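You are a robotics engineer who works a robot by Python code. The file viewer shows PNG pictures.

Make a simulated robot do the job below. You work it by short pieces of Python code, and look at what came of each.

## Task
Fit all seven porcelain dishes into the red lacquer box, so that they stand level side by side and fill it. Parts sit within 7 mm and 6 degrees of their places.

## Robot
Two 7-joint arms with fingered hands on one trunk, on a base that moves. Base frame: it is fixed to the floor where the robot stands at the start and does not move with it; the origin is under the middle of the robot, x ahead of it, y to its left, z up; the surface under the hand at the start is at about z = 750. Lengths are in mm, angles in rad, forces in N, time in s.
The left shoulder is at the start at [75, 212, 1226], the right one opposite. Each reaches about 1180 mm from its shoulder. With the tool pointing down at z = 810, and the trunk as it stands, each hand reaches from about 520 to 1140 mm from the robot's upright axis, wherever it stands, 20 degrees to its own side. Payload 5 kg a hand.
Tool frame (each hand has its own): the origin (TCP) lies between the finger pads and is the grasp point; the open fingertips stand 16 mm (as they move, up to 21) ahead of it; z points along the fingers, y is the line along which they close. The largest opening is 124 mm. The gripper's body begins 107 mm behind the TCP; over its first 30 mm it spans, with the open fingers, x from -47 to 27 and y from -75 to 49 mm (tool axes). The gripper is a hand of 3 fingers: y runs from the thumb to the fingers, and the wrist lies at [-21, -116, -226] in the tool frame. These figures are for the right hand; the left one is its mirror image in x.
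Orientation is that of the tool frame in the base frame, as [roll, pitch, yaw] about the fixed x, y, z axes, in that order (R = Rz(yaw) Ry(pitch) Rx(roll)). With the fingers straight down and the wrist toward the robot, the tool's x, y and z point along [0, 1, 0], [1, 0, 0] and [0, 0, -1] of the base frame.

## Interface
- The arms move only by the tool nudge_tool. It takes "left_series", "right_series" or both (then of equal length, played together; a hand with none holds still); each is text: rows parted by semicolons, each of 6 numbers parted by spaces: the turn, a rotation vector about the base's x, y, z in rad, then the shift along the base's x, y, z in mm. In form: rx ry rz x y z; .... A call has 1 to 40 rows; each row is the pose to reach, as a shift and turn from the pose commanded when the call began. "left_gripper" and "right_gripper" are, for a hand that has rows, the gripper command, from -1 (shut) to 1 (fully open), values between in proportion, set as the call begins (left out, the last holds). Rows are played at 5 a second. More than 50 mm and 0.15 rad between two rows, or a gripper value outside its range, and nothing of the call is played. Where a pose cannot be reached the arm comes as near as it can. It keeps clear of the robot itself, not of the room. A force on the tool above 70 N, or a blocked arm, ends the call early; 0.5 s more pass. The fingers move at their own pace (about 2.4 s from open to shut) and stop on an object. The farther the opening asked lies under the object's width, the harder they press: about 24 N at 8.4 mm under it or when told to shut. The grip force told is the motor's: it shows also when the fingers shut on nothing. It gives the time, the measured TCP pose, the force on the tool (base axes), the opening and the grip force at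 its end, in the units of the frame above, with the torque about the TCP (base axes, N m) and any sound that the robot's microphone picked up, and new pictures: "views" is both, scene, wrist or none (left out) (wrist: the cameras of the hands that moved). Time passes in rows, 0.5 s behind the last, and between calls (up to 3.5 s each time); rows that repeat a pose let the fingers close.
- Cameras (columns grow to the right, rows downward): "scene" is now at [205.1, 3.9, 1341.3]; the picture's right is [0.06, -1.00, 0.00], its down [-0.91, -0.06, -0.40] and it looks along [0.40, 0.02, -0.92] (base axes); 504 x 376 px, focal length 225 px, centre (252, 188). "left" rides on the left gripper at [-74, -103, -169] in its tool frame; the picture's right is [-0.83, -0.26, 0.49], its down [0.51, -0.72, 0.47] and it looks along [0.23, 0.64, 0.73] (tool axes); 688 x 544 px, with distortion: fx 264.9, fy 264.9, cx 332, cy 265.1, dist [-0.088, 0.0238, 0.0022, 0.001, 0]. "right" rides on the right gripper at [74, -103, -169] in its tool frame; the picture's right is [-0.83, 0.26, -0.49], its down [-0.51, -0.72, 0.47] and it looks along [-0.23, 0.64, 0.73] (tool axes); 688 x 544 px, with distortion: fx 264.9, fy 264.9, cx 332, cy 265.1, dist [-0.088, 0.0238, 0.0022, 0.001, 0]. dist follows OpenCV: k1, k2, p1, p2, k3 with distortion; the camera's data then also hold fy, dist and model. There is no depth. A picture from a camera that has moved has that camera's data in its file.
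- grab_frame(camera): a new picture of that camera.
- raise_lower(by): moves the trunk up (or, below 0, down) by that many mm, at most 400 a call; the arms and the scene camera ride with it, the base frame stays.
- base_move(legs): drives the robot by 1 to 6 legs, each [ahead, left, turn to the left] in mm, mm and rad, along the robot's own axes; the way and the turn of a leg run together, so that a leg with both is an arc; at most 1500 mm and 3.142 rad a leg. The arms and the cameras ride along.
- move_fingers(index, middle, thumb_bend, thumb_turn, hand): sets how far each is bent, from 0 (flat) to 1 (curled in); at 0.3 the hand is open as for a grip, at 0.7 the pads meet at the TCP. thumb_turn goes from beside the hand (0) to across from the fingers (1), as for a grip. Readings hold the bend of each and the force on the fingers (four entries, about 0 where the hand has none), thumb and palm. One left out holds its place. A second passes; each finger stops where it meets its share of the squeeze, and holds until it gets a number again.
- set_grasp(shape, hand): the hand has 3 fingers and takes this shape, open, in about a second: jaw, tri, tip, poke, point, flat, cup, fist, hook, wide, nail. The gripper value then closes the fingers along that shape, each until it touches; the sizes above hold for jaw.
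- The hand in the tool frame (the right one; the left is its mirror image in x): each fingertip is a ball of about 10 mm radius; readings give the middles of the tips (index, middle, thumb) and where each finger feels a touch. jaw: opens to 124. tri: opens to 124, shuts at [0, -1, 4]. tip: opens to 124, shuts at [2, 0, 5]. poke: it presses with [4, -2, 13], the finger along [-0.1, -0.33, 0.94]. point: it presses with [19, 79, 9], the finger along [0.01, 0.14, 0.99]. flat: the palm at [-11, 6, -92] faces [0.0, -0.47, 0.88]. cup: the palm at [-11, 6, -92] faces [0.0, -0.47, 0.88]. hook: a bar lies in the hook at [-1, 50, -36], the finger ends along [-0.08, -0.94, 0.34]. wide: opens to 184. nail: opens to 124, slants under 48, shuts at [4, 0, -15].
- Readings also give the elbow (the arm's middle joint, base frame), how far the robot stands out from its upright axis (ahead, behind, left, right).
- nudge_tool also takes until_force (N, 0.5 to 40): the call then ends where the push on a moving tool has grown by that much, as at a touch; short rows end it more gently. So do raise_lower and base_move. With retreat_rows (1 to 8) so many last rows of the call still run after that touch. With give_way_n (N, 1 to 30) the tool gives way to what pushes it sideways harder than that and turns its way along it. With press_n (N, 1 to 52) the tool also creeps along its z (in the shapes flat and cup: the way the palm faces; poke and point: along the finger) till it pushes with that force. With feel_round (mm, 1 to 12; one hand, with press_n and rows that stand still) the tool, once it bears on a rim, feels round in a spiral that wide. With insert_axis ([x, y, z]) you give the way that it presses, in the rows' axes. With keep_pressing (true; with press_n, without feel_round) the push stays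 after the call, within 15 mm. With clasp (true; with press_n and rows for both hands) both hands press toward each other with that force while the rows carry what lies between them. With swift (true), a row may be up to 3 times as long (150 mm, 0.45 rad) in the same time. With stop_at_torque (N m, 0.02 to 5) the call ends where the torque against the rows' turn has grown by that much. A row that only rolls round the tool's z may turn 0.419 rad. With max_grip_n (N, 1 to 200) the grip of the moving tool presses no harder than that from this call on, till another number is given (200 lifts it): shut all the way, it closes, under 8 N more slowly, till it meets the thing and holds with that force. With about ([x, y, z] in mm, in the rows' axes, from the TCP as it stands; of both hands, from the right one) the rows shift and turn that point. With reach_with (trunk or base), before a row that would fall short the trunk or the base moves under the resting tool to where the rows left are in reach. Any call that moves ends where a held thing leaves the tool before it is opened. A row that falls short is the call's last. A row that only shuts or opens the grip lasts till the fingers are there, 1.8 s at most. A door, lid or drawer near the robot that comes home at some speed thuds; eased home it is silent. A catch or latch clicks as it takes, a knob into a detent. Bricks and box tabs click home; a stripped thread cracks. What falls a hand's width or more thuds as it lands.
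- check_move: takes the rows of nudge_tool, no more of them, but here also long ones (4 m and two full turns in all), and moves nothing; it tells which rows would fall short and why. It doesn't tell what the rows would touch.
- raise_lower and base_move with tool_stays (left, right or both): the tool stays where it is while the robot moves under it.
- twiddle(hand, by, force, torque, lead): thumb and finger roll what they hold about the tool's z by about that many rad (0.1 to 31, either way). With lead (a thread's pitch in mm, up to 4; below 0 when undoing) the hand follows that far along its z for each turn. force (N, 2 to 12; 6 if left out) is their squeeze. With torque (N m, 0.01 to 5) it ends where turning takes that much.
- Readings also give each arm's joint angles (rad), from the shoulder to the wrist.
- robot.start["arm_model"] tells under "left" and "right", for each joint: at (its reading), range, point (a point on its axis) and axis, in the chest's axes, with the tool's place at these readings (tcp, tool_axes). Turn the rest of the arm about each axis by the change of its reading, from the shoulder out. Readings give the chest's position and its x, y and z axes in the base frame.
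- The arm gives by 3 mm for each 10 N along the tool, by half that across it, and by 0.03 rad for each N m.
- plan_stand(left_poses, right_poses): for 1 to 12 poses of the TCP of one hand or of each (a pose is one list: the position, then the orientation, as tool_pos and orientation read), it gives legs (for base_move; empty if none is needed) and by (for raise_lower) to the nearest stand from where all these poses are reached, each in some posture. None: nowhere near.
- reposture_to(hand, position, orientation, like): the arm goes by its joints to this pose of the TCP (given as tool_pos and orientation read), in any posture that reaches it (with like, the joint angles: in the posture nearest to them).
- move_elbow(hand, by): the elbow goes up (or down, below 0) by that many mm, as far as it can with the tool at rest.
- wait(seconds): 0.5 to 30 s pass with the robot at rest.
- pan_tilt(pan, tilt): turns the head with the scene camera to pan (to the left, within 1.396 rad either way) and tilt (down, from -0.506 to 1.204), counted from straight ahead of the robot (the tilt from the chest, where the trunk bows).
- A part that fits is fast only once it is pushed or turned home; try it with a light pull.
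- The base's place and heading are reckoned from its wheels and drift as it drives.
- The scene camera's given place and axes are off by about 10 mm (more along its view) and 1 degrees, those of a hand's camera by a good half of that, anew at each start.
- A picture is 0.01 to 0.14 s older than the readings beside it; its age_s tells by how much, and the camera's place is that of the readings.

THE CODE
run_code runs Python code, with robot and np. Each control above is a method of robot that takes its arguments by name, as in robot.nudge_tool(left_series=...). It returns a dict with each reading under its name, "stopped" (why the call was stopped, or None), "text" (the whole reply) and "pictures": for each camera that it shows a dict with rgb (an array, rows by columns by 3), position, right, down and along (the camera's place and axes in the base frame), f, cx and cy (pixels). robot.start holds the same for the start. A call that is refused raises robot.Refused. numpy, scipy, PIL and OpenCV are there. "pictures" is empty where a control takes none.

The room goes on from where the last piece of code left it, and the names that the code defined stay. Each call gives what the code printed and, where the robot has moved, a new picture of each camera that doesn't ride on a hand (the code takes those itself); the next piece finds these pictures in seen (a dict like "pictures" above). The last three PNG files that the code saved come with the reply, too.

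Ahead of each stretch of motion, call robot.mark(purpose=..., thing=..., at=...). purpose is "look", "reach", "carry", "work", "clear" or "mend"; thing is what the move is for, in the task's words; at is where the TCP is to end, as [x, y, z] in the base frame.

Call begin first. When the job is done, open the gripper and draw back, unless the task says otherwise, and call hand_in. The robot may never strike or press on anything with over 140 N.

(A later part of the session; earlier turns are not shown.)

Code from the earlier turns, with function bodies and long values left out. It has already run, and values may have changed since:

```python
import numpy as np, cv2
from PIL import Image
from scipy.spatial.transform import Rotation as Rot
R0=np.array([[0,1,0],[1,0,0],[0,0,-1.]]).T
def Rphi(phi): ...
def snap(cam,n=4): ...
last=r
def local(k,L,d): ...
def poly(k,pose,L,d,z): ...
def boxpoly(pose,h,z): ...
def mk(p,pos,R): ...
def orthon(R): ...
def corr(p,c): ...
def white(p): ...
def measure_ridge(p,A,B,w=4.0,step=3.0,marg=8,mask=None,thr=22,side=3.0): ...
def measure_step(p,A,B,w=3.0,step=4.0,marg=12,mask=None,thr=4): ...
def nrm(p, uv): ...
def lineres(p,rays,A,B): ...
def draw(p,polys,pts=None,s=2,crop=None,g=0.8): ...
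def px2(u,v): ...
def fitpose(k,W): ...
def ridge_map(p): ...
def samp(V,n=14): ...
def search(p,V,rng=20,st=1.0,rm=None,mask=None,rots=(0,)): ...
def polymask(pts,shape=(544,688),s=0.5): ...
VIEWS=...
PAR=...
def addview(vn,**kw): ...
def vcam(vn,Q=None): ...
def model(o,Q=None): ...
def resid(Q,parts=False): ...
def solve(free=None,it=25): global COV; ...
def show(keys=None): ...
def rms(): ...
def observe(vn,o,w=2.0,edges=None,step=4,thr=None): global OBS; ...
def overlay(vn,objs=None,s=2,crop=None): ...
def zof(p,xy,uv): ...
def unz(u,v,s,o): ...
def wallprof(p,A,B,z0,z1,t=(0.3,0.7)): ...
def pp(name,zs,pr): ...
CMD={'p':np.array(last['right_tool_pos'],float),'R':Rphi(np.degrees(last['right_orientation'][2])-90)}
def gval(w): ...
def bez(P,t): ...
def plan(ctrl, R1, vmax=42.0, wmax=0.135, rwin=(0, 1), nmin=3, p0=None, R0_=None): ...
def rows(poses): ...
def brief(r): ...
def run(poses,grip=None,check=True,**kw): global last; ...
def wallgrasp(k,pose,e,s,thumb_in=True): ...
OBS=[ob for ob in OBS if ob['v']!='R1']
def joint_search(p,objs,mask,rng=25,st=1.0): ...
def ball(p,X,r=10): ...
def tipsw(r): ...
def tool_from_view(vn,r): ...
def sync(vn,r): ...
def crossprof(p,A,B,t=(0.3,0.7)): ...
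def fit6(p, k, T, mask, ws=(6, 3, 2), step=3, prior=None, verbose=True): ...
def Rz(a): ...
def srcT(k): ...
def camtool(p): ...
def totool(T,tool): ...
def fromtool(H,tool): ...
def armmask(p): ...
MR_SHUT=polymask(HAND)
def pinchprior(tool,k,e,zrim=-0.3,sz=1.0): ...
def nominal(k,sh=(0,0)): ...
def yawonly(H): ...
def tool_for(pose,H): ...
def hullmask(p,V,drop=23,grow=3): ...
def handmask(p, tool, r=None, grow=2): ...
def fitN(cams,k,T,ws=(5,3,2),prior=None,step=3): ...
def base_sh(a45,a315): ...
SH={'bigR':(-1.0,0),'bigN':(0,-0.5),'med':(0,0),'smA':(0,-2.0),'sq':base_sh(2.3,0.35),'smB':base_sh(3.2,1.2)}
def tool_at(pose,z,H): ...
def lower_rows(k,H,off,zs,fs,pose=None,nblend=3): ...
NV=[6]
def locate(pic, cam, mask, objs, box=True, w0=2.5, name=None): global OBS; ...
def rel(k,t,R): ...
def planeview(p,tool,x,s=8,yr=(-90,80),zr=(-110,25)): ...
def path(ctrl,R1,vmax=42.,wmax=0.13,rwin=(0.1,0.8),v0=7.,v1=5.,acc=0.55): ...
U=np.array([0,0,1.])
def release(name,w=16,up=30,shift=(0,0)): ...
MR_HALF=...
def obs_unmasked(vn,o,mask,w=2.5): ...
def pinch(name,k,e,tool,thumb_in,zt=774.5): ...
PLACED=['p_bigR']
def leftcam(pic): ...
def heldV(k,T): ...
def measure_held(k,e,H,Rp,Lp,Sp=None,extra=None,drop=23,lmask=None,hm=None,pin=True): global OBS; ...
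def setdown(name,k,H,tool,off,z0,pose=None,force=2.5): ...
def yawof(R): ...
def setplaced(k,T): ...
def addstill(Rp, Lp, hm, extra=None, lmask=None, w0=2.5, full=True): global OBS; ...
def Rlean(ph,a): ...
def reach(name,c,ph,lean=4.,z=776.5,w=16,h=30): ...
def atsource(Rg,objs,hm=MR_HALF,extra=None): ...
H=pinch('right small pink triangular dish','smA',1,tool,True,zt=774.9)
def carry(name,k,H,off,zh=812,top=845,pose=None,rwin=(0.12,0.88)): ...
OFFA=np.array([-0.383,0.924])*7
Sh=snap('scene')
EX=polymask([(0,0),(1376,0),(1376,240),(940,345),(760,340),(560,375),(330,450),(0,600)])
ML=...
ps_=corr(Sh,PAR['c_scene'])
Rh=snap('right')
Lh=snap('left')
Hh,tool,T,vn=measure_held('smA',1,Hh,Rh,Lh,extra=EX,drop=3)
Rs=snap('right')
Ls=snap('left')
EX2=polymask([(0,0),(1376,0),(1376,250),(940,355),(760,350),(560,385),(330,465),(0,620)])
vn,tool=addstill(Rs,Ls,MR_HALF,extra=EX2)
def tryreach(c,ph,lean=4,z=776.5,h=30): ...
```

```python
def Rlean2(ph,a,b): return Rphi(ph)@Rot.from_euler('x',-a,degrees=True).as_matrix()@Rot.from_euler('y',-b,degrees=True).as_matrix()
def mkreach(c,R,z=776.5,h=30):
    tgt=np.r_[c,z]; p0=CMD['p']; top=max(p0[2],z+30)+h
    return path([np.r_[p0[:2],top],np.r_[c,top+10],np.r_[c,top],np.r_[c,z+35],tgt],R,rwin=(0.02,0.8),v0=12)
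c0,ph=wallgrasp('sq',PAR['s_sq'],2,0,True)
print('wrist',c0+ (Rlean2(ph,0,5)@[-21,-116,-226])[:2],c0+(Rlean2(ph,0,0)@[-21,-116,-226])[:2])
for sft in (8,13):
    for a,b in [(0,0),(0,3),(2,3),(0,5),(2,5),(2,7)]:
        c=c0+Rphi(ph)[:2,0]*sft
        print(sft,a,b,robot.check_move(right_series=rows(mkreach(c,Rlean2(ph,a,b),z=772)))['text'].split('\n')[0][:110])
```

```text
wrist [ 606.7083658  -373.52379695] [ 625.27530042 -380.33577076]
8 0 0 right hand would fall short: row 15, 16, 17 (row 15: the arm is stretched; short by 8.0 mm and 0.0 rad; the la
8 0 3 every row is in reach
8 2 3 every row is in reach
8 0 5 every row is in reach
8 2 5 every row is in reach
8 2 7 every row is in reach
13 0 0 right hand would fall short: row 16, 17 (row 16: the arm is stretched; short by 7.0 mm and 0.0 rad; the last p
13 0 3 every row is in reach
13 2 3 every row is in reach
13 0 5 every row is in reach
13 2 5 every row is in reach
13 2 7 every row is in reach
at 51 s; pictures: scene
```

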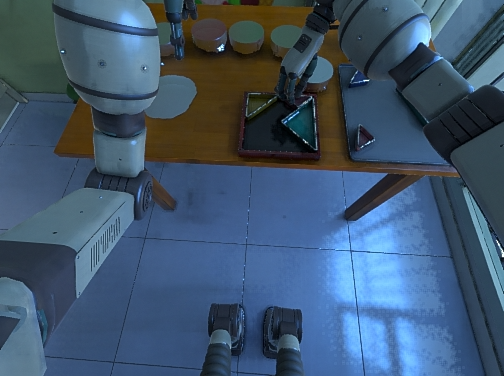

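```python
c=c0+Rphi(ph)[:2,0]*8
robot.mark(purpose='reach',thing='green square dish',at=[float(c[0]),float(c[1]),776.])
r=run(mkreach(c,Rlean2(ph,2,4),z=776.3),grip=17)
Rg=snap('right')
Image.fromarray(draw(corr(Rg,PAR['c_right']),[(model('sq'),(255,255,0))],None,2,None,0.7)).save('a.png')
vn,tool=atsource(Rg,['sq','bigN','smB','par']); show(['s_sq','s_bigN'])
c,ph=wallgrasp('sq',PAR['s_sq'],2,0,True); print('wall in tool',(tool[1].T@(np.r_[c,PAR['zr'][0]]-tool[0])).round(2),tool[0].round(1))
```

```text
t 55.2 stop None pos [636.4, -262.8, 777.6] cmd [ 638.  -261.4  776.3] rot err [ 0.14  0.12 -0.08] F [-0.3, 0.2, 0.6] M [0.01, -0.02, 0.0]
  w 15.5 gf 0.1 ff [0.0, 0.1, 0.1, 0.0, 0.0, 0.1] tips [[8.1, 18.2, 5.2], [-14.9, 18.0, 4.7], [-0.6, -20.7, 4.4]] elbow [196.2, -212.7, 1082.7] q [1.621, 0.59, -0.7, 0.372, 1.573, -1.403, -1.681]
   ["right joints allow a turn about the tool's z of: [3.491, 0.0]"]
R19 [-0.66  0.04  0.36] [('sq', 0, 20, 0.02), ('sq', 1, 11, -0.0), ('sq', 3, 20, -0.02), ('bigN', 0, 54, 0.03), ('bigN', 1, 26, -0.03), ('bigN', 2, 44, 0.01), ('smB', 1, 18, 0.04), ('smB', 2, 13, 0.06), ('par', 0, 18, 0.06), ('par', 1, 22, -0.01), ('par', 2, 7, 0.03), ('par', 3, 30, -0.06)]
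s_sq      [ 632.93 -298.59   24.92] +- [0.11 0.11 0.2 ]
s_bigN    [ 520.88 -263.4   -70.13] +- [0.09 0.07 0.06]
wall in tool [-8.79  1.7   3.46] [ 636.4 -262.8  777.5]
at 55 s; pictures: scene, a.png
```

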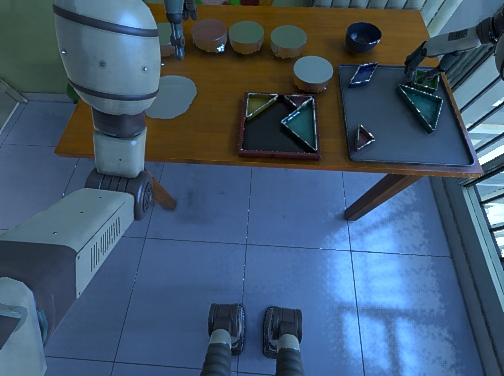

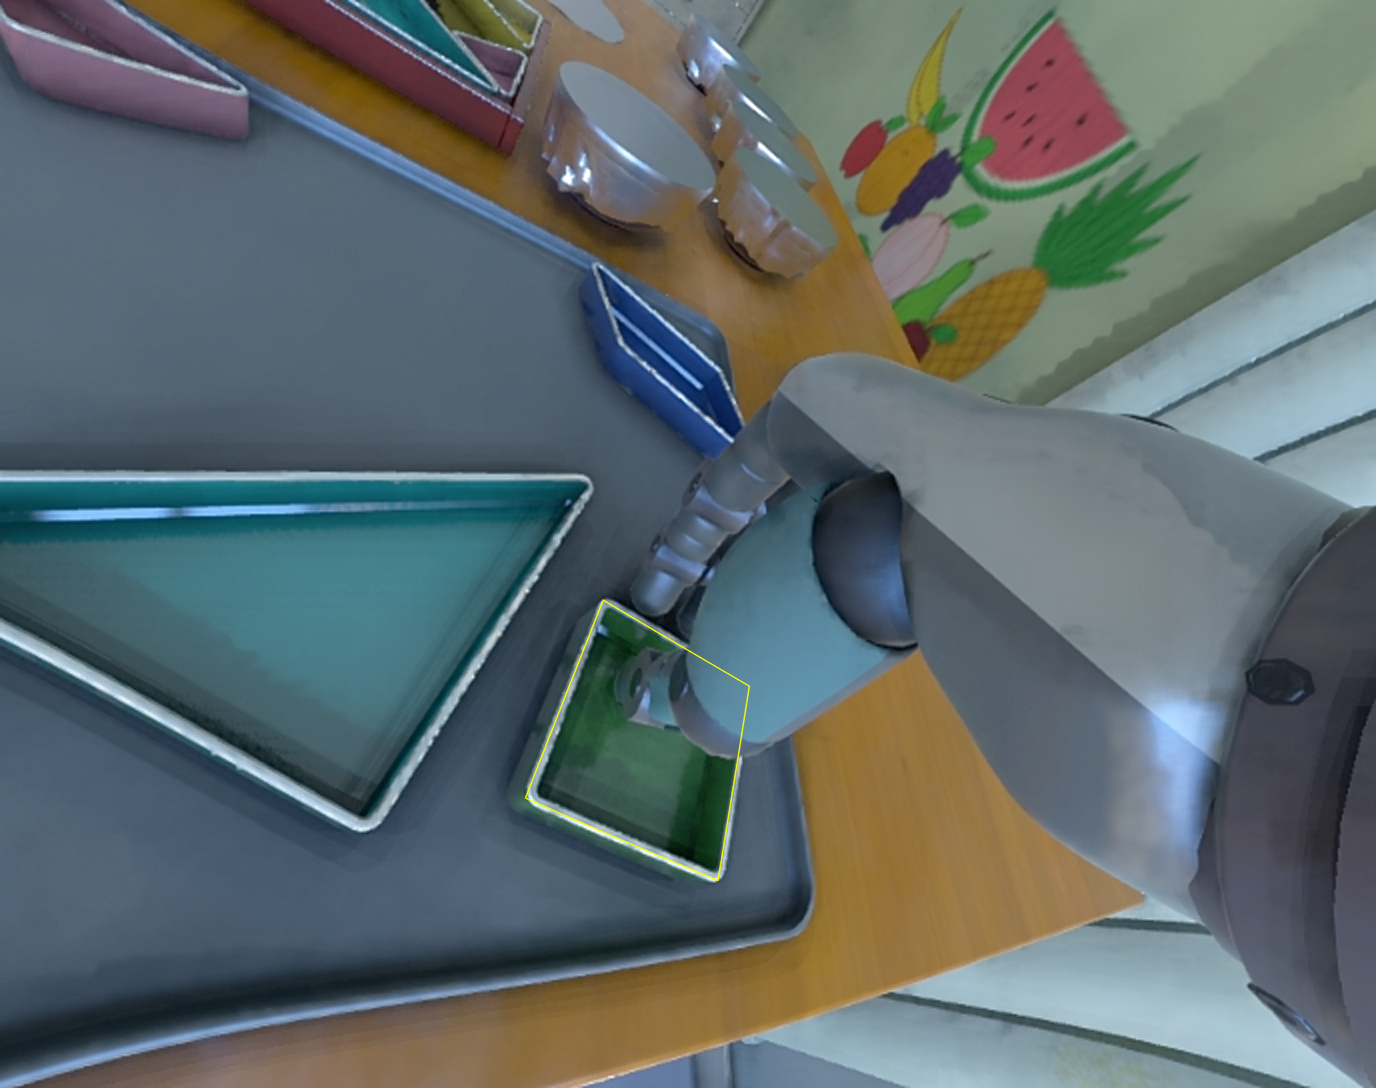

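```python
H=pinch('green square dish','sq',2,tool,True,zt=774.5)
H=(H[0],H[1]@Rz(-np.pi/2)); print(H[0].round(1))
Rc=snap('right'); tl=camtool(Rc)
t,R,V=fitN([(corr(Rc,PAR['c_right']),MR_SHUT,0.3)],'sq',fromtool(H,tl),prior=pinchprior(tl,'sq',3)); Hc=totool((t,R),tl); print(Hc[0].round(1))
SH['sq']=base_sh(1.9,0.9); OFFS=base_sh(-4,0)
ff=last['right_finger forces']
if ff[4]>10 and ff[0]>3 and ff[1]>2:
    pose=nominal('sq',SH['sq'])+np.r_[OFFS,0]; pos,Rt=tool_at(pose,813,H); p0=CMD['p']; top=855
    print(np.degrees(Rot.from_matrix(Rt@R0.T).as_rotvec()).round(1),pos.round(1))
    robot.mark(purpose='carry',thing='green square dish',at=[float(pos[0]),float(pos[1]),781.])
    ps=path([p0+U*45,np.r_[p0[:2],top],np.r_[470,-60,top+10],np.r_[pos[:2]+[-25,-20],top],pos],Rt,vmax=38,wmax=0.12,rwin=(0.1,0.88),v0=3,v1=4)
    Vs=[heldV('sq',fromtool(H,q)) for q in ps]
    print([(round(v[:,2].min()-22),round(np.linalg.norm(v[:,:2]-[619,105],axis=1).min()-66)) for v in Vs])
    r=run(ps)
Rh=snap('right'); Lh=snap('left'); Sh=snap('scene'); rh=last
Image.fromarray(draw(Rh,[],None,2,None,0.7)).save('a.png')
Image.fromarray(draw(Lh,[],None,4,(400,120,688,500),0.7)).save('b.png')
```

```text
t 56.2 stop None pos [636.3, -260.2, 775.4] cmd [ 637.  -261.1  774.5] rot err [ 0.01  0.08 -0.02] F [0.5, 0.7, 1.1] M [-0.03, 0.03, -0.04]
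  w 0.0 gf 24.0 ff [7.1, 2.0, 0.0, 0.0, 10.8, 0.0] tips [[8.8, 8.3, 4.5], [-14.7, 9.2, 5.7], [0.5, -11.1, 4.3]] elbow [196.6, -208.6, 1081.5] q [1.623, 0.583, -0.7, 0.361, 1.571, -1.4, -1.684]
   ['left_mean force: [0.14, 0.07, 0.19]', 'right_mean force: [0.02, -0.25, 1.7]', 'right_touch: [[8.8, 0.8, 5.1], [-16.1, 1.1, 4.1], [0.7, -5.9, 7.3]]', "right joints allow a turn about the tool's z of: [3.491, 0.0]"]
[ -9.2 -36.5  -0.9]
fit sq [ 632.9 -298.9  775.8] rpy [  0.13   0.44 -65.04] sd [0.41 0.1  0.81] [0.57 0.6  0.22]
    [(0, 0, 18, 0.03), (0, 1, 20, 0.03), (0, 2, 15, 0.03)]
[ -8.9 -37.1  -0.3]
at 56 s; pictures: scene, a.png, b.png
```

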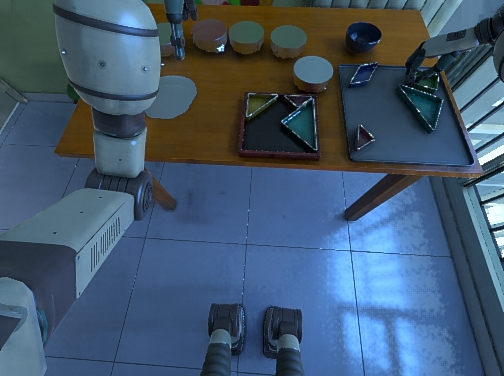

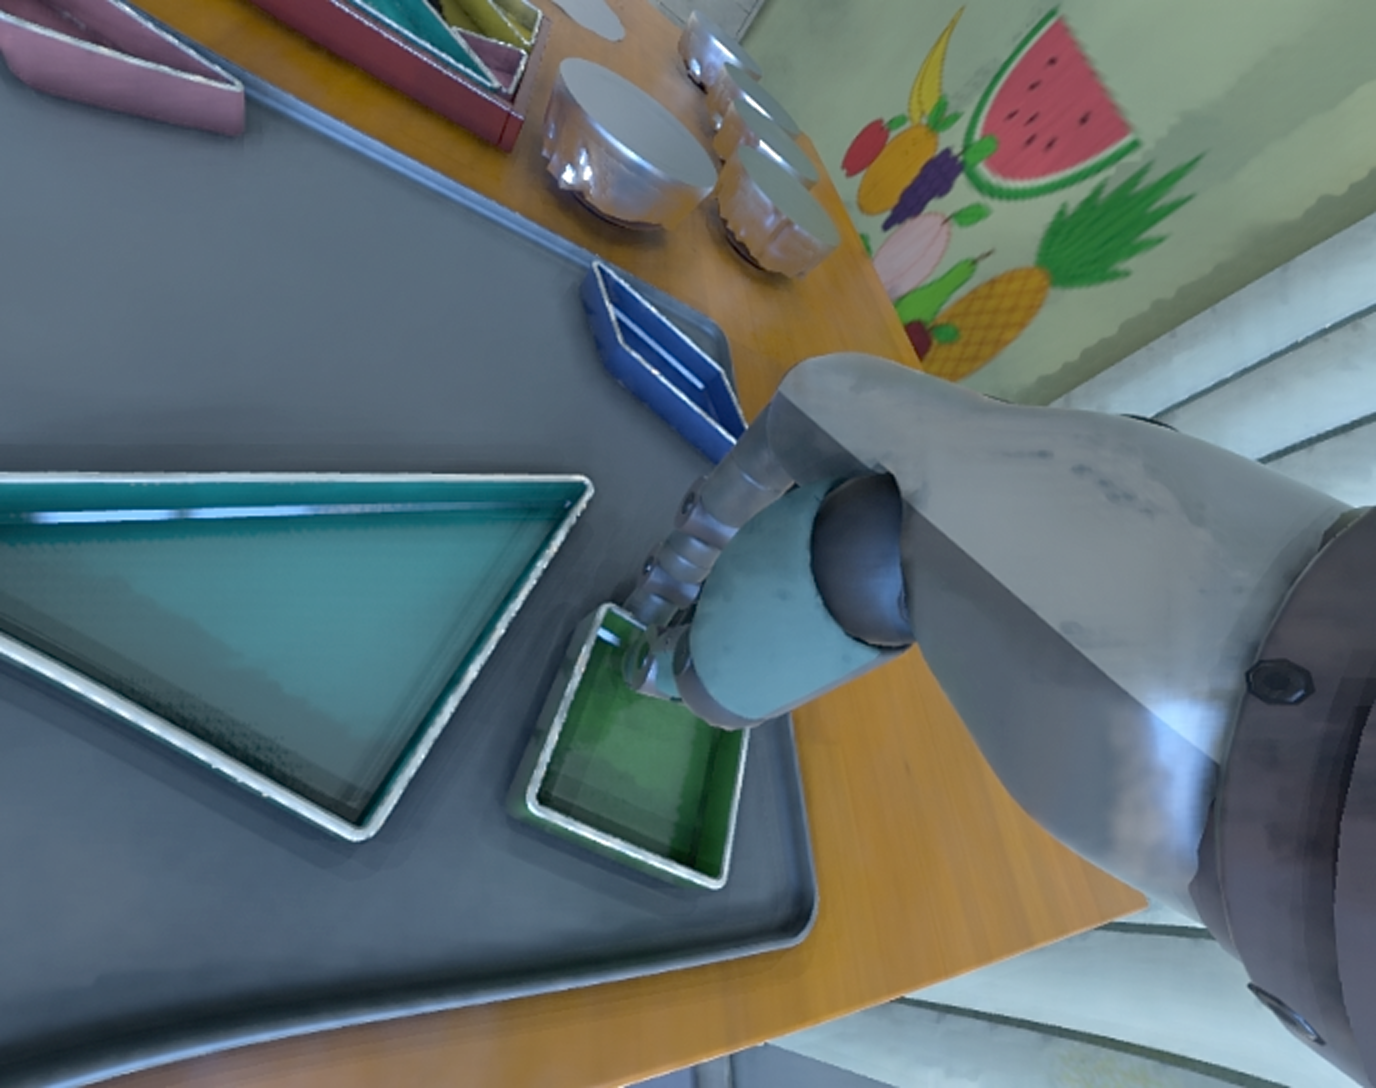

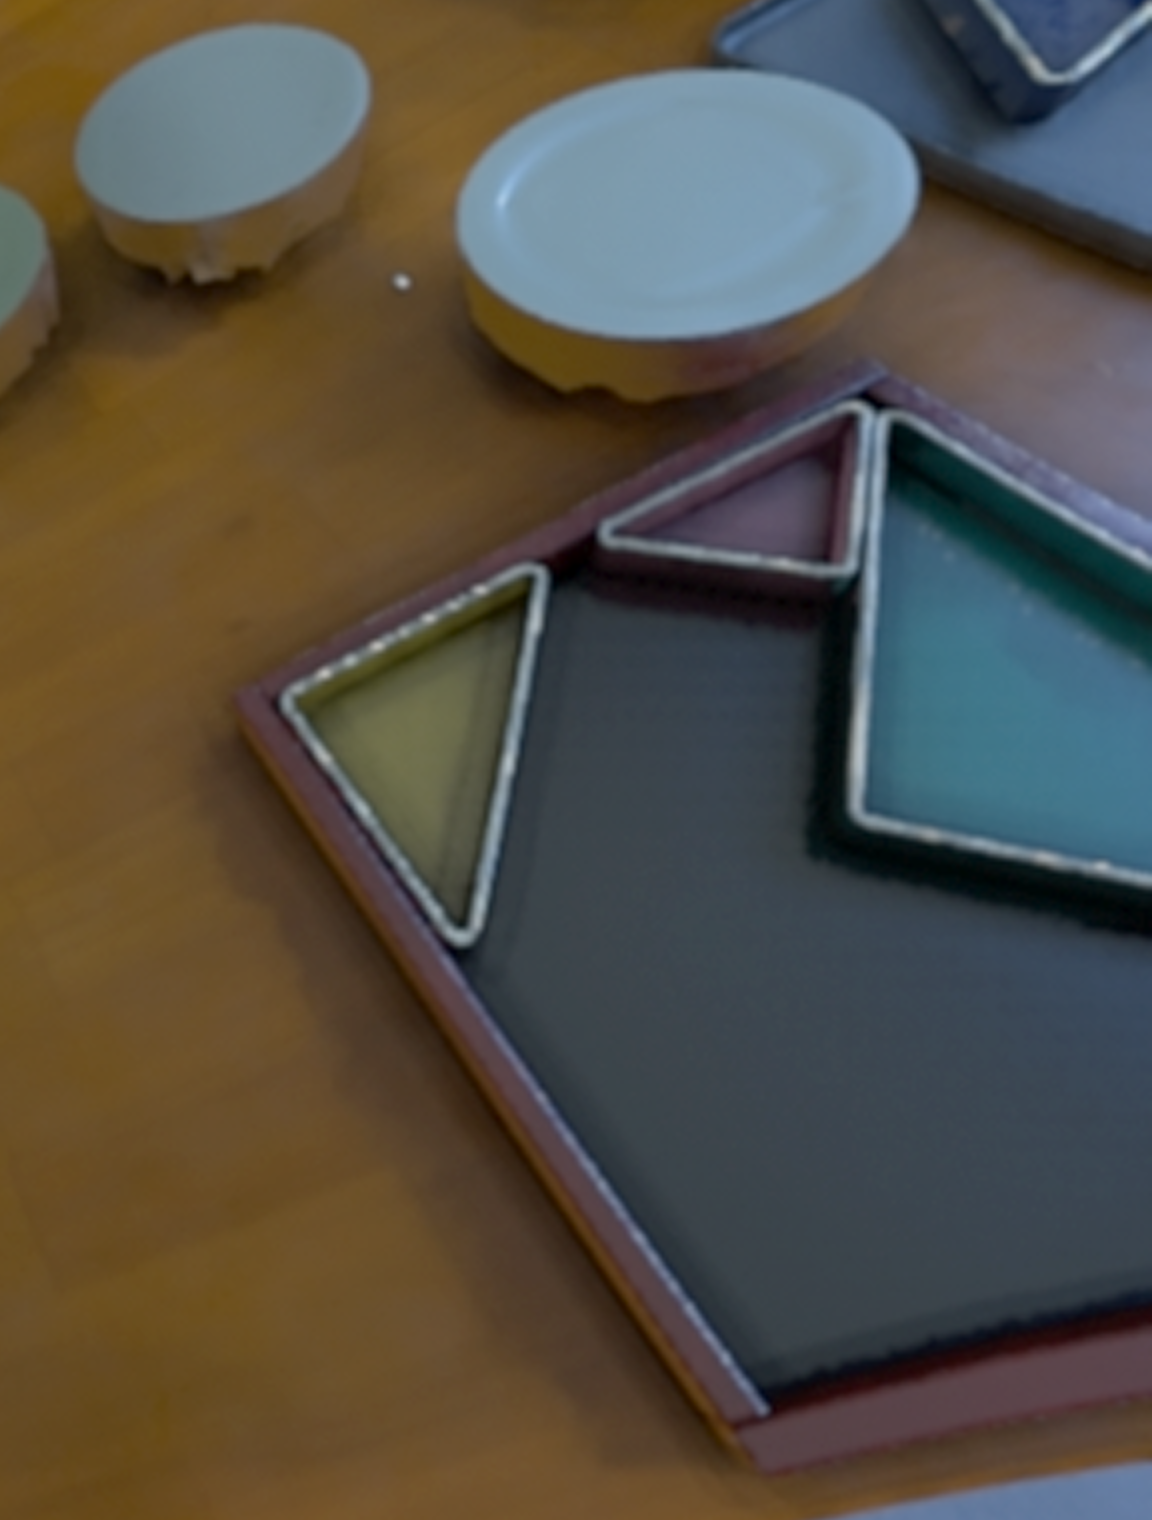

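```python
def addleft(Lp,mask=None,free=True):
    NV[0]+=1; ln=f'L{NV[0]+3}'; m_=np.zeros((544,688),bool) if mask is None else mask
    Lq=dict(Lp); Lq.update({k:VIEWS['L8']['p'][k] for k in('position','right','down','along')}); addview(ln,p=Lq,cam='left',mask=m_); PAR['v_'+ln]=PAR['v_L8'].copy()
    for w in (2,1.5):
        mb=m_.copy()
        for o in PLACED: mb|=hullmask(vcam(ln),model(o),drop=0,grow=3)
        VIEWS[ln]['mask']=mb
        for o in('boxi','boxo'): observe(ln,o,w=1.5)
        VIEWS[ln]['mask']=m_
        for o in PLACED: observe(ln,o,w=w,step=3)
        solve(['v_'+ln]+PLACED)
    print(ln,PAR['v_'+ln].round(3),PAR['v_L8'].round(3),[(ob['o'],ob['e'],len(r),round(float(np.median(r)),2)) for ob,r in zip(OBS,resid(PAR,True)) if ob['v']==ln])
    for o in PLACED: rel(o[2:],np.r_[PAR[o][:2],PAR['zp'][0]],Rz(PAR[o][2]))
    return ln
ln=addleft(Lh)
pose=nominal('sq',SH['sq'])+np.r_[OFFS,0]; pos,Rt=tool_at(pose,813,H); p0=CMD['p']; top=855
print(np.degrees(Rot.from_matrix(Rt@R0.T).as_rotvec()).round(1),pos.round(1))
robot.mark(purpose='carry',thing='green square dish',at=[float(pos[0]),float(pos[1]),781.])
ps=path([p0+U*45,np.r_[p0[:2],top],np.r_[470,-60,top+10],np.r_[pos[:2]+[-25,-20],top],pos],Rt,vmax=38,wmax=0.12,rwin=(0.1,0.88),v0=2,v1=4)
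Vs=[heldV('sq',fromtool(H,q)) for q in ps]
cl=[(round(v[:,2].min()-22),round(np.linalg.norm(v[:,:2]-[619,105],axis=1).min()-66)) for v in Vs]; print(cl)
if all(b>15 for a,b in cl):
    r=run(ps)
    Rh=snap('right'); Lh=snap('left'); Sh=snap('scene'); rh=last
    Image.fromarray(draw(Rh,[],None,2,None,0.7)).save('a.png')
    Image.fromarray(draw(Lh,[],None,4,(400,120,688,500),0.7)).save('b.png')
```

```text
L20 [-0.242  0.    -0.132  0.    -0.    -0.   ] [ 0.088 -0.152  0.113 -0.    -0.    -0.   ] [('boxi', 2, 17, -0.17), ('boxi', 3, 10, -0.04), ('boxo', 0, 3, 0.72), ('boxo', 1, 35, 0.64), ('boxo', 2, 26, -0.58), ('p_bigR', 0, 21, -0.01), ('p_bigR', 1, 39, -0.06), ('p_bigR', 2, 14, -0.04), ('p_med', 0, 42, -0.1), ('p_med', 1, 29, 0.03), ('p_med', 2, 29, 0.1), ('p_smA', 0, 28, -0.27), ('p_smA', 1, 17, 0.02), ('p_smA', 2, 11, -0.07)]
bigR off its nominal place by [-1.98 -0.54] turn 0.17 wanted [-1.  0.] z 781.1
med off its nominal place by [ 1.33 -1.34] turn 0.08 wanted [0 0] z 781.1
smA off its nominal place by [-0.1  -2.99] turn -1.48 wanted [ 0.2 -2.3] z 781.1
[  0.4  -5.5 134.6] [443.2 223.4 812.8]
[(760, 291), (775, 289), (793, 277), (807, 255), (816, 230), (822, 206), (825, 171), (828, 136), (829, 103), (830, 74), (830, 53), (829, 44), (827, 33), (823, 19), (819, 25), (814, 39), (809, 53), (802, 63), (796, 68), (791, 69)]
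t 60.7 stop None pos [443.5, 225.3, 813.3] cmd [443.2 223.4 812.8] rot err [ 0.38  0.32 -0.15] F [-0.6, 0.5, -0.3] M [0.05, 0.03, -0.01]
  w 0.0 gf 24.2 ff [17.5, 8.2, 0.0, 0.1, 26.0, 0.0] tips [[13.0, 5.4, 5.4], [-15.8, 8.9, 6.0], [1.9, -9.7, 3.6]] elbow [190.8, -132.7, 981.0] q [1.431, 0.419, -0.956, 1.389, 1.639, -1.676, -1.538]
   ['right_touch: [[12.3, -1.1, 4.8], [-17.3, 2.2, 5.1], [1.8, -3.0, 3.6]]', "right joints allow a turn about the tool's z of: [3.665, -1.745]"]
at 61 s; pictures: scene, a.png, b.png
```

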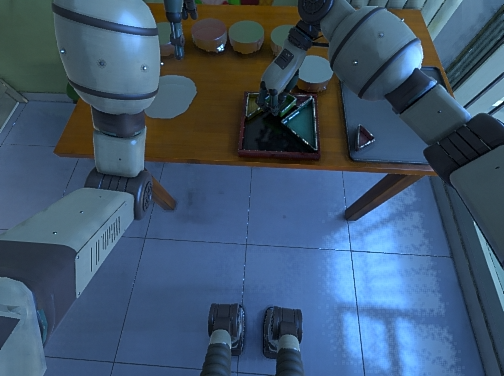

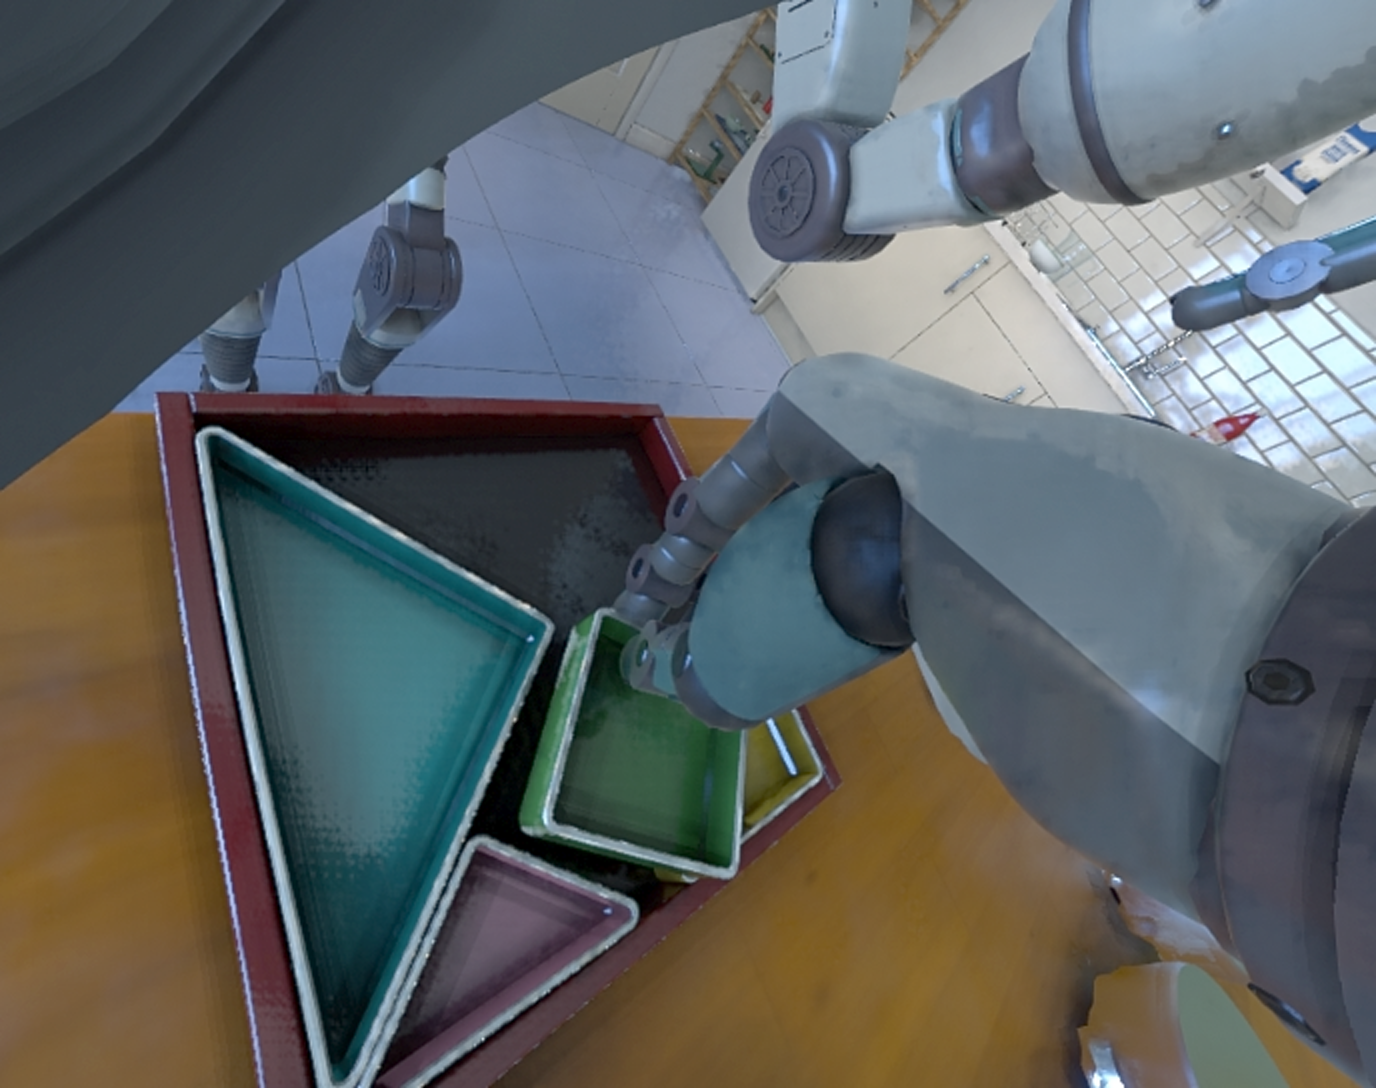

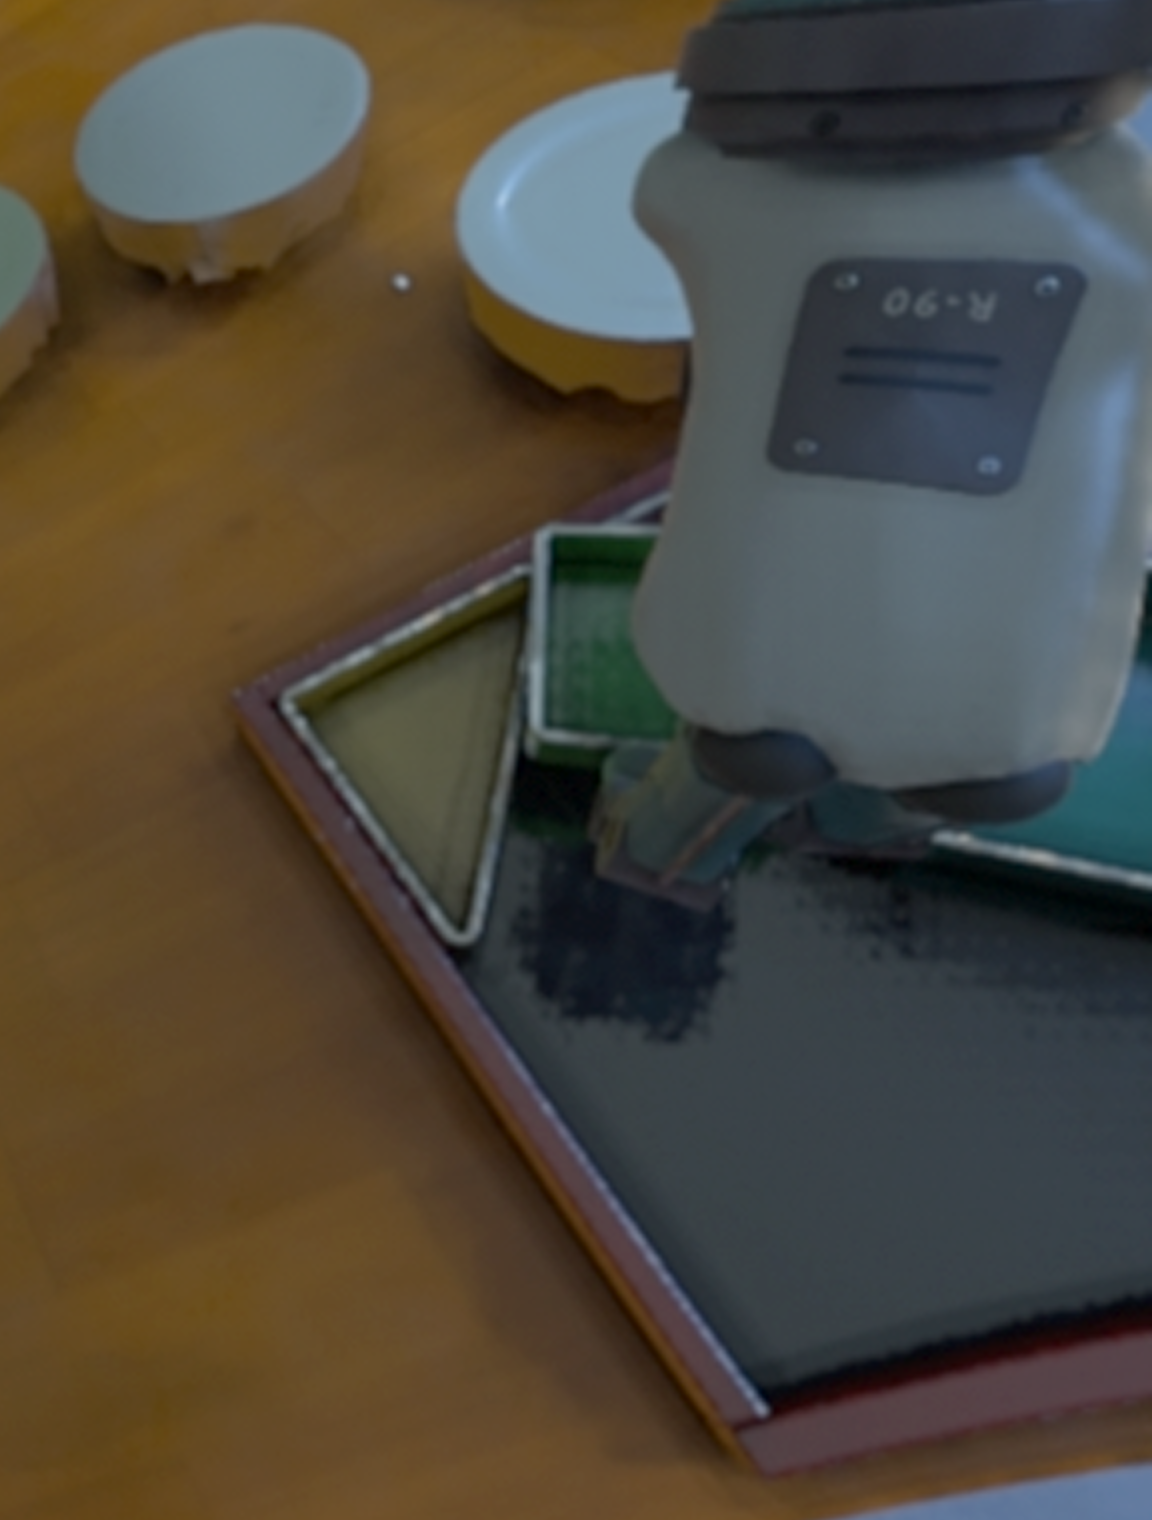

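```python
EX=polymask([(0,0),(790,0),(540,115),(200,350),(0,505)])
ML=polymask(np.array([(700,0),(1152,0),(1152,600),(1090,800),(930,860),(720,915),(585,870),(600,750),(680,720),(625,620),(685,380),(625,200)])+[1600,480],s=0.25)
tl=camtool(Rh); p=corr(Rh,PAR['c_right'])
t,R,V=fitN([(p,MR_SHUT|EX,0.3)],'sq',fromtool((H[0],H[1]@Rz(np.radians(4))),tl),ws=(9,6,3,2)); H2=totool((t,R),tl)
Hh,tool,T,vn=measure_held('sq',3,H2,Rh,Lh,extra=EX,lmask=ML,pin=False)
```

```text
fit sq [479.3 208.6 806.2] rpy [-0.23 -0.37  6.04] sd [1.09 2.36 4.81] [1.75 2.29 0.43]
    [(0, 0, 19, -0.06), (0, 1, 20, -0.04), (0, 2, 13, -0.03)]
R21 v [ 0.77 -0.64 -0.49] [ 0.06  0.01 -0.06] [('boxi', 2, 5, -0.41), ('boxi', 3, 33, 0.39), ('boxo', 0, 10, -1.37), ('boxo', 1, 27, -0.07), ('boxo', 2, 9, 0.28), ('boxo', 3, 36, 0.18), ('p_bigR', 0, 64, -0.01), ('p_bigR', 1, 42, -0.14), ('p_bigR', 2, 44, -0.18), ('p_med', 1, 17, 0.08), ('p_med', 2, 6, -0.05), ('p_smA', 0, 23, -0.19), ('p_smA', 1, 3, -0.14), ('p_smA', 2, 17, -0.18)]
fit sq [478.4 207.7 810.1] rpy [-0.77  1.16  6.29] sd [0.1  0.13 0.28] [0.36 0.4  0.19]
    [(0, 0, 19, -0.06), (0, 1, 20, -0.07), (0, 2, 13, -0.04), (1, 1, 6, -0.11), (1, 2, 20, 0.02), (1, 3, 4, -0.08)]
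sq off its nominal place by [0.86 4.72] turn 6.34 wanted [ 0.7 -2. ] z 810.1
in tool [-12.  -36.2   2.7] tool [444.4 224.9 813.4]
at 61 s; pictures: a.png, b.png
```

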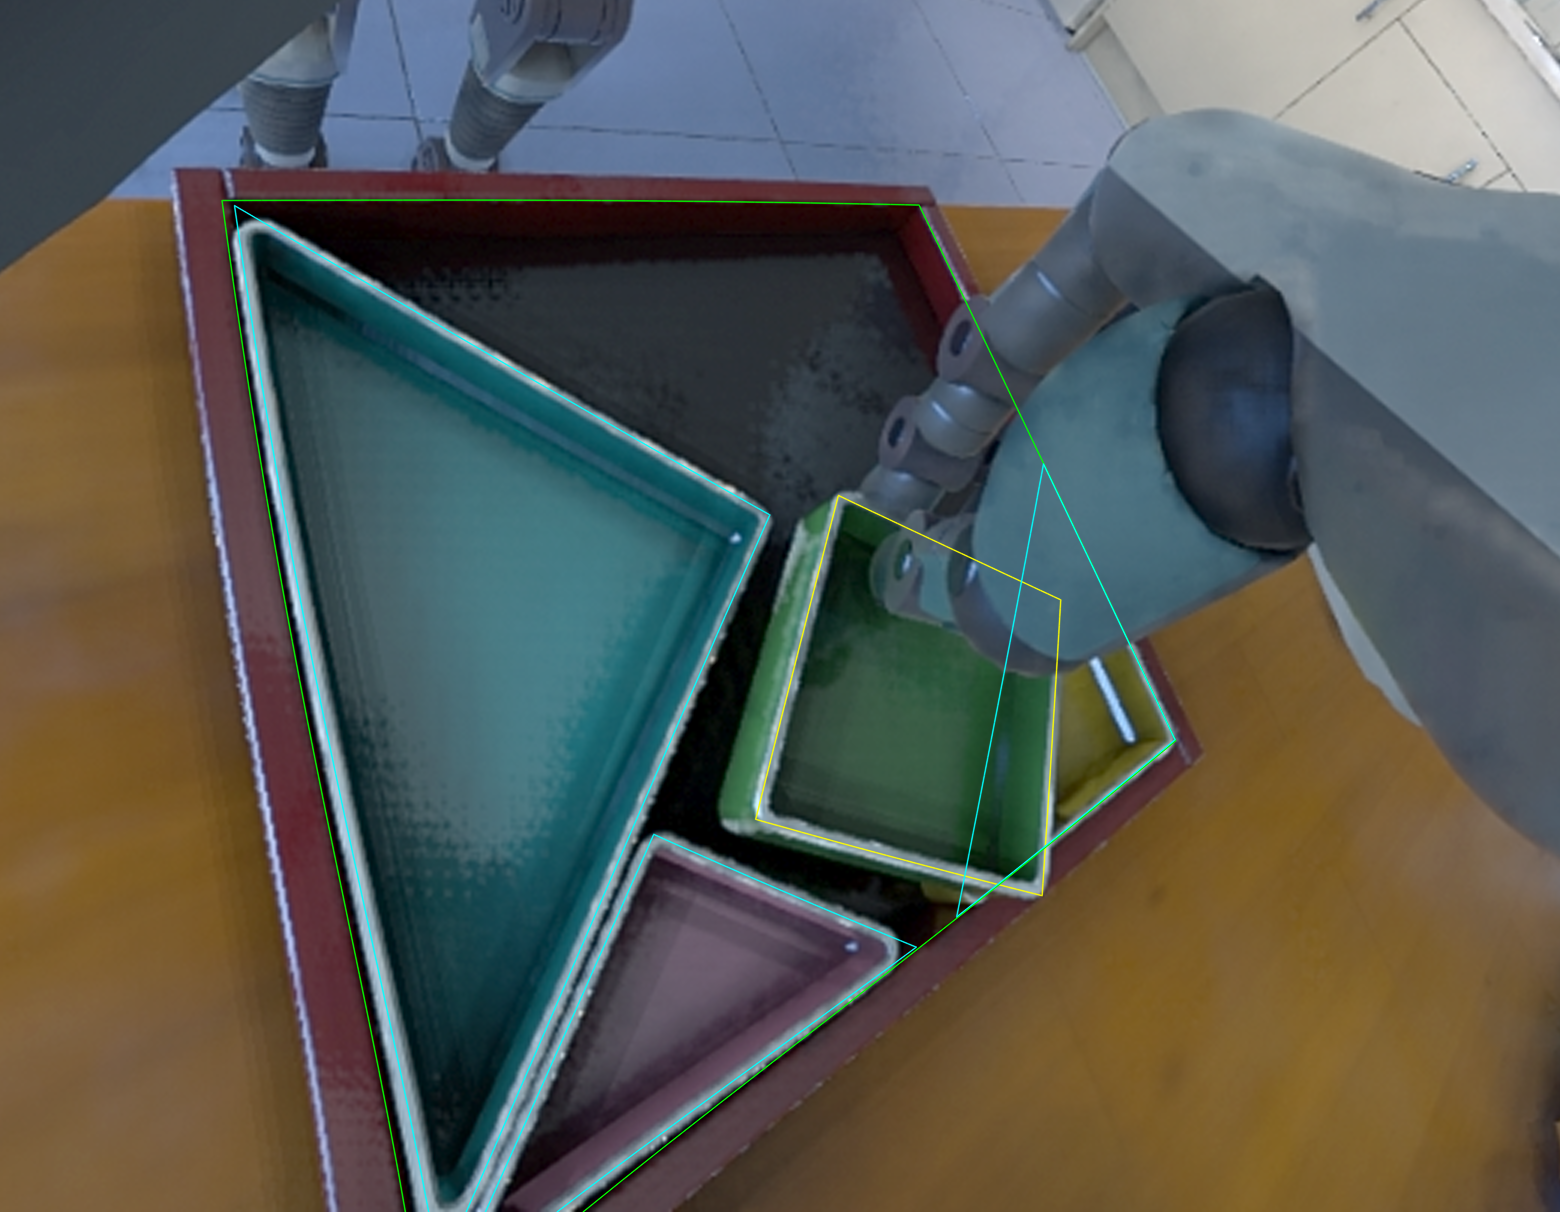

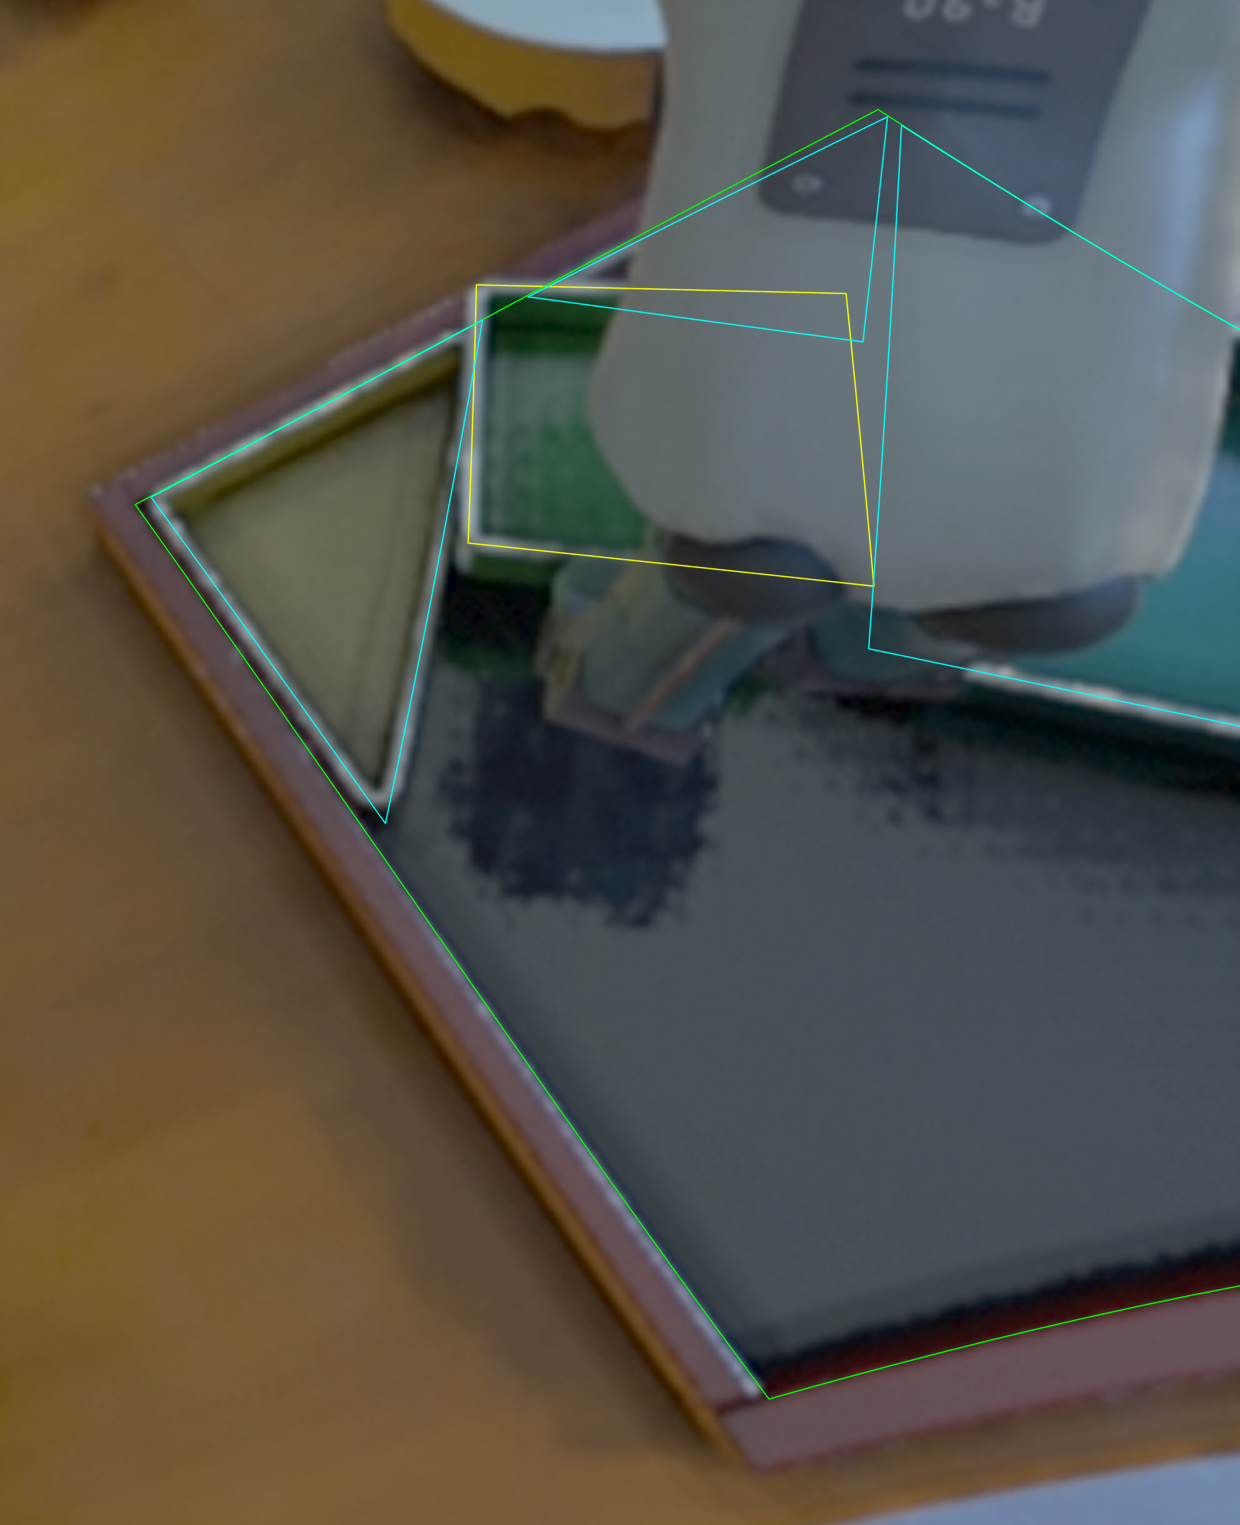

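```python
def align(name,k,H,tool,off,z0,z1,pose=None):
    CMD['p'],CMD['R']=tool
    ps=lower_rows(k,H,off,[z0+(z1-z0)*f for f in (0.15,0.5,0.85,1)],[1]*4,pose,nblend=4)
    robot.mark(purpose='carry',thing=name,at=[float(ps[-1][0][0]),float(ps[-1][0][1]),782.])
    return run(ps,check=False)
r=align('green square dish','sq',Hh,tool,OFFS,T[0][2],807)
Rh=snap('right'); Lh=snap('left')
Hp=Hh
Hh,tool,T,vn=measure_held('sq',3,Hh,Rh,Lh,extra=EX,lmask=ML,pin=False)
print('change in hand',(Hh[0]-Hp[0]).round(2),np.degrees(Rot.from_matrix(Hh[1]@Hp[1].T).as_rotvec()).round(2))
```

```text
t 61.8 stop None pos [442.8, 224.9, 808.9] cmd [443.4 224.6 809.9] rot err [-0.43  0.31  0.32] F [0.0, -0.2, -1.3] M [0.04, 0.02, 0.0]
  w 0.0 gf 24.8 ff [15.2, 6.3, 0.0, 0.0, 21.5, 0.0] tips [[8.4, 6.0, 4.3], [-15.3, 8.7, 5.1], [0.1, -9.9, 3.6]] elbow [178.8, -143.1, 976.8] q [1.405, 0.452, -0.946, 1.442, 1.621, -1.593, -1.457]
   ['right_touch: [[7.9, 0.8, 4.8], [-16.5, 1.5, 5.1], [1.6, -2.1, 3.7]]', "right joints allow a turn about the tool's z of: [2.967, -1.92]"]
R22 v [ 0.21  0.32 -0.05] [-0.04 -0.   -0.05] [('boxi', 0, 4, 0.92), ('boxi', 2, 7, -0.38), ('boxi', 3, 33, 0.46), ('boxo', 0, 3, -1.74), ('boxo', 1, 27, -0.26), ('boxo', 2, 11, 0.41), ('boxo', 3, 37, 0.23), ('p_bigR', 0, 60, -0.14), ('p_bigR', 1, 41, -0.28), ('p_bigR', 2, 44, -0.05), ('p_med', 1, 20, 0.05), ('p_med', 2, 3, 0.08), ('p_smA', 0, 21, -0.32), ('p_smA', 1, 11, -0.59), ('p_smA', 2, 15, -0.38)]
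fit sq [474.4 202.6 807.3] rpy [ 0.97 -0.39 -3.47] sd [0.11 0.14 0.3 ] [0.46 0.39 0.19]
    [(0, 0, 17, -0.0), (0, 1, 20, 0.03), (0, 2, 11, 0.05), (1, 1, 3, 0.03), (1, 2, 20, -0.01), (1, 3, 5, -0.04)]
sq off its nominal place by [-3.17 -0.39] turn -3.42 wanted [ 0.7 -2. ] z 807.3
in tool [-11.  -36.3   2.1] tool [443.  224.  809.7]
change in hand [ 0.98 -0.08 -0.61] [-0.34 -1.44  3.69]
at 62 s; pictures: scene, a.png, b.png
```

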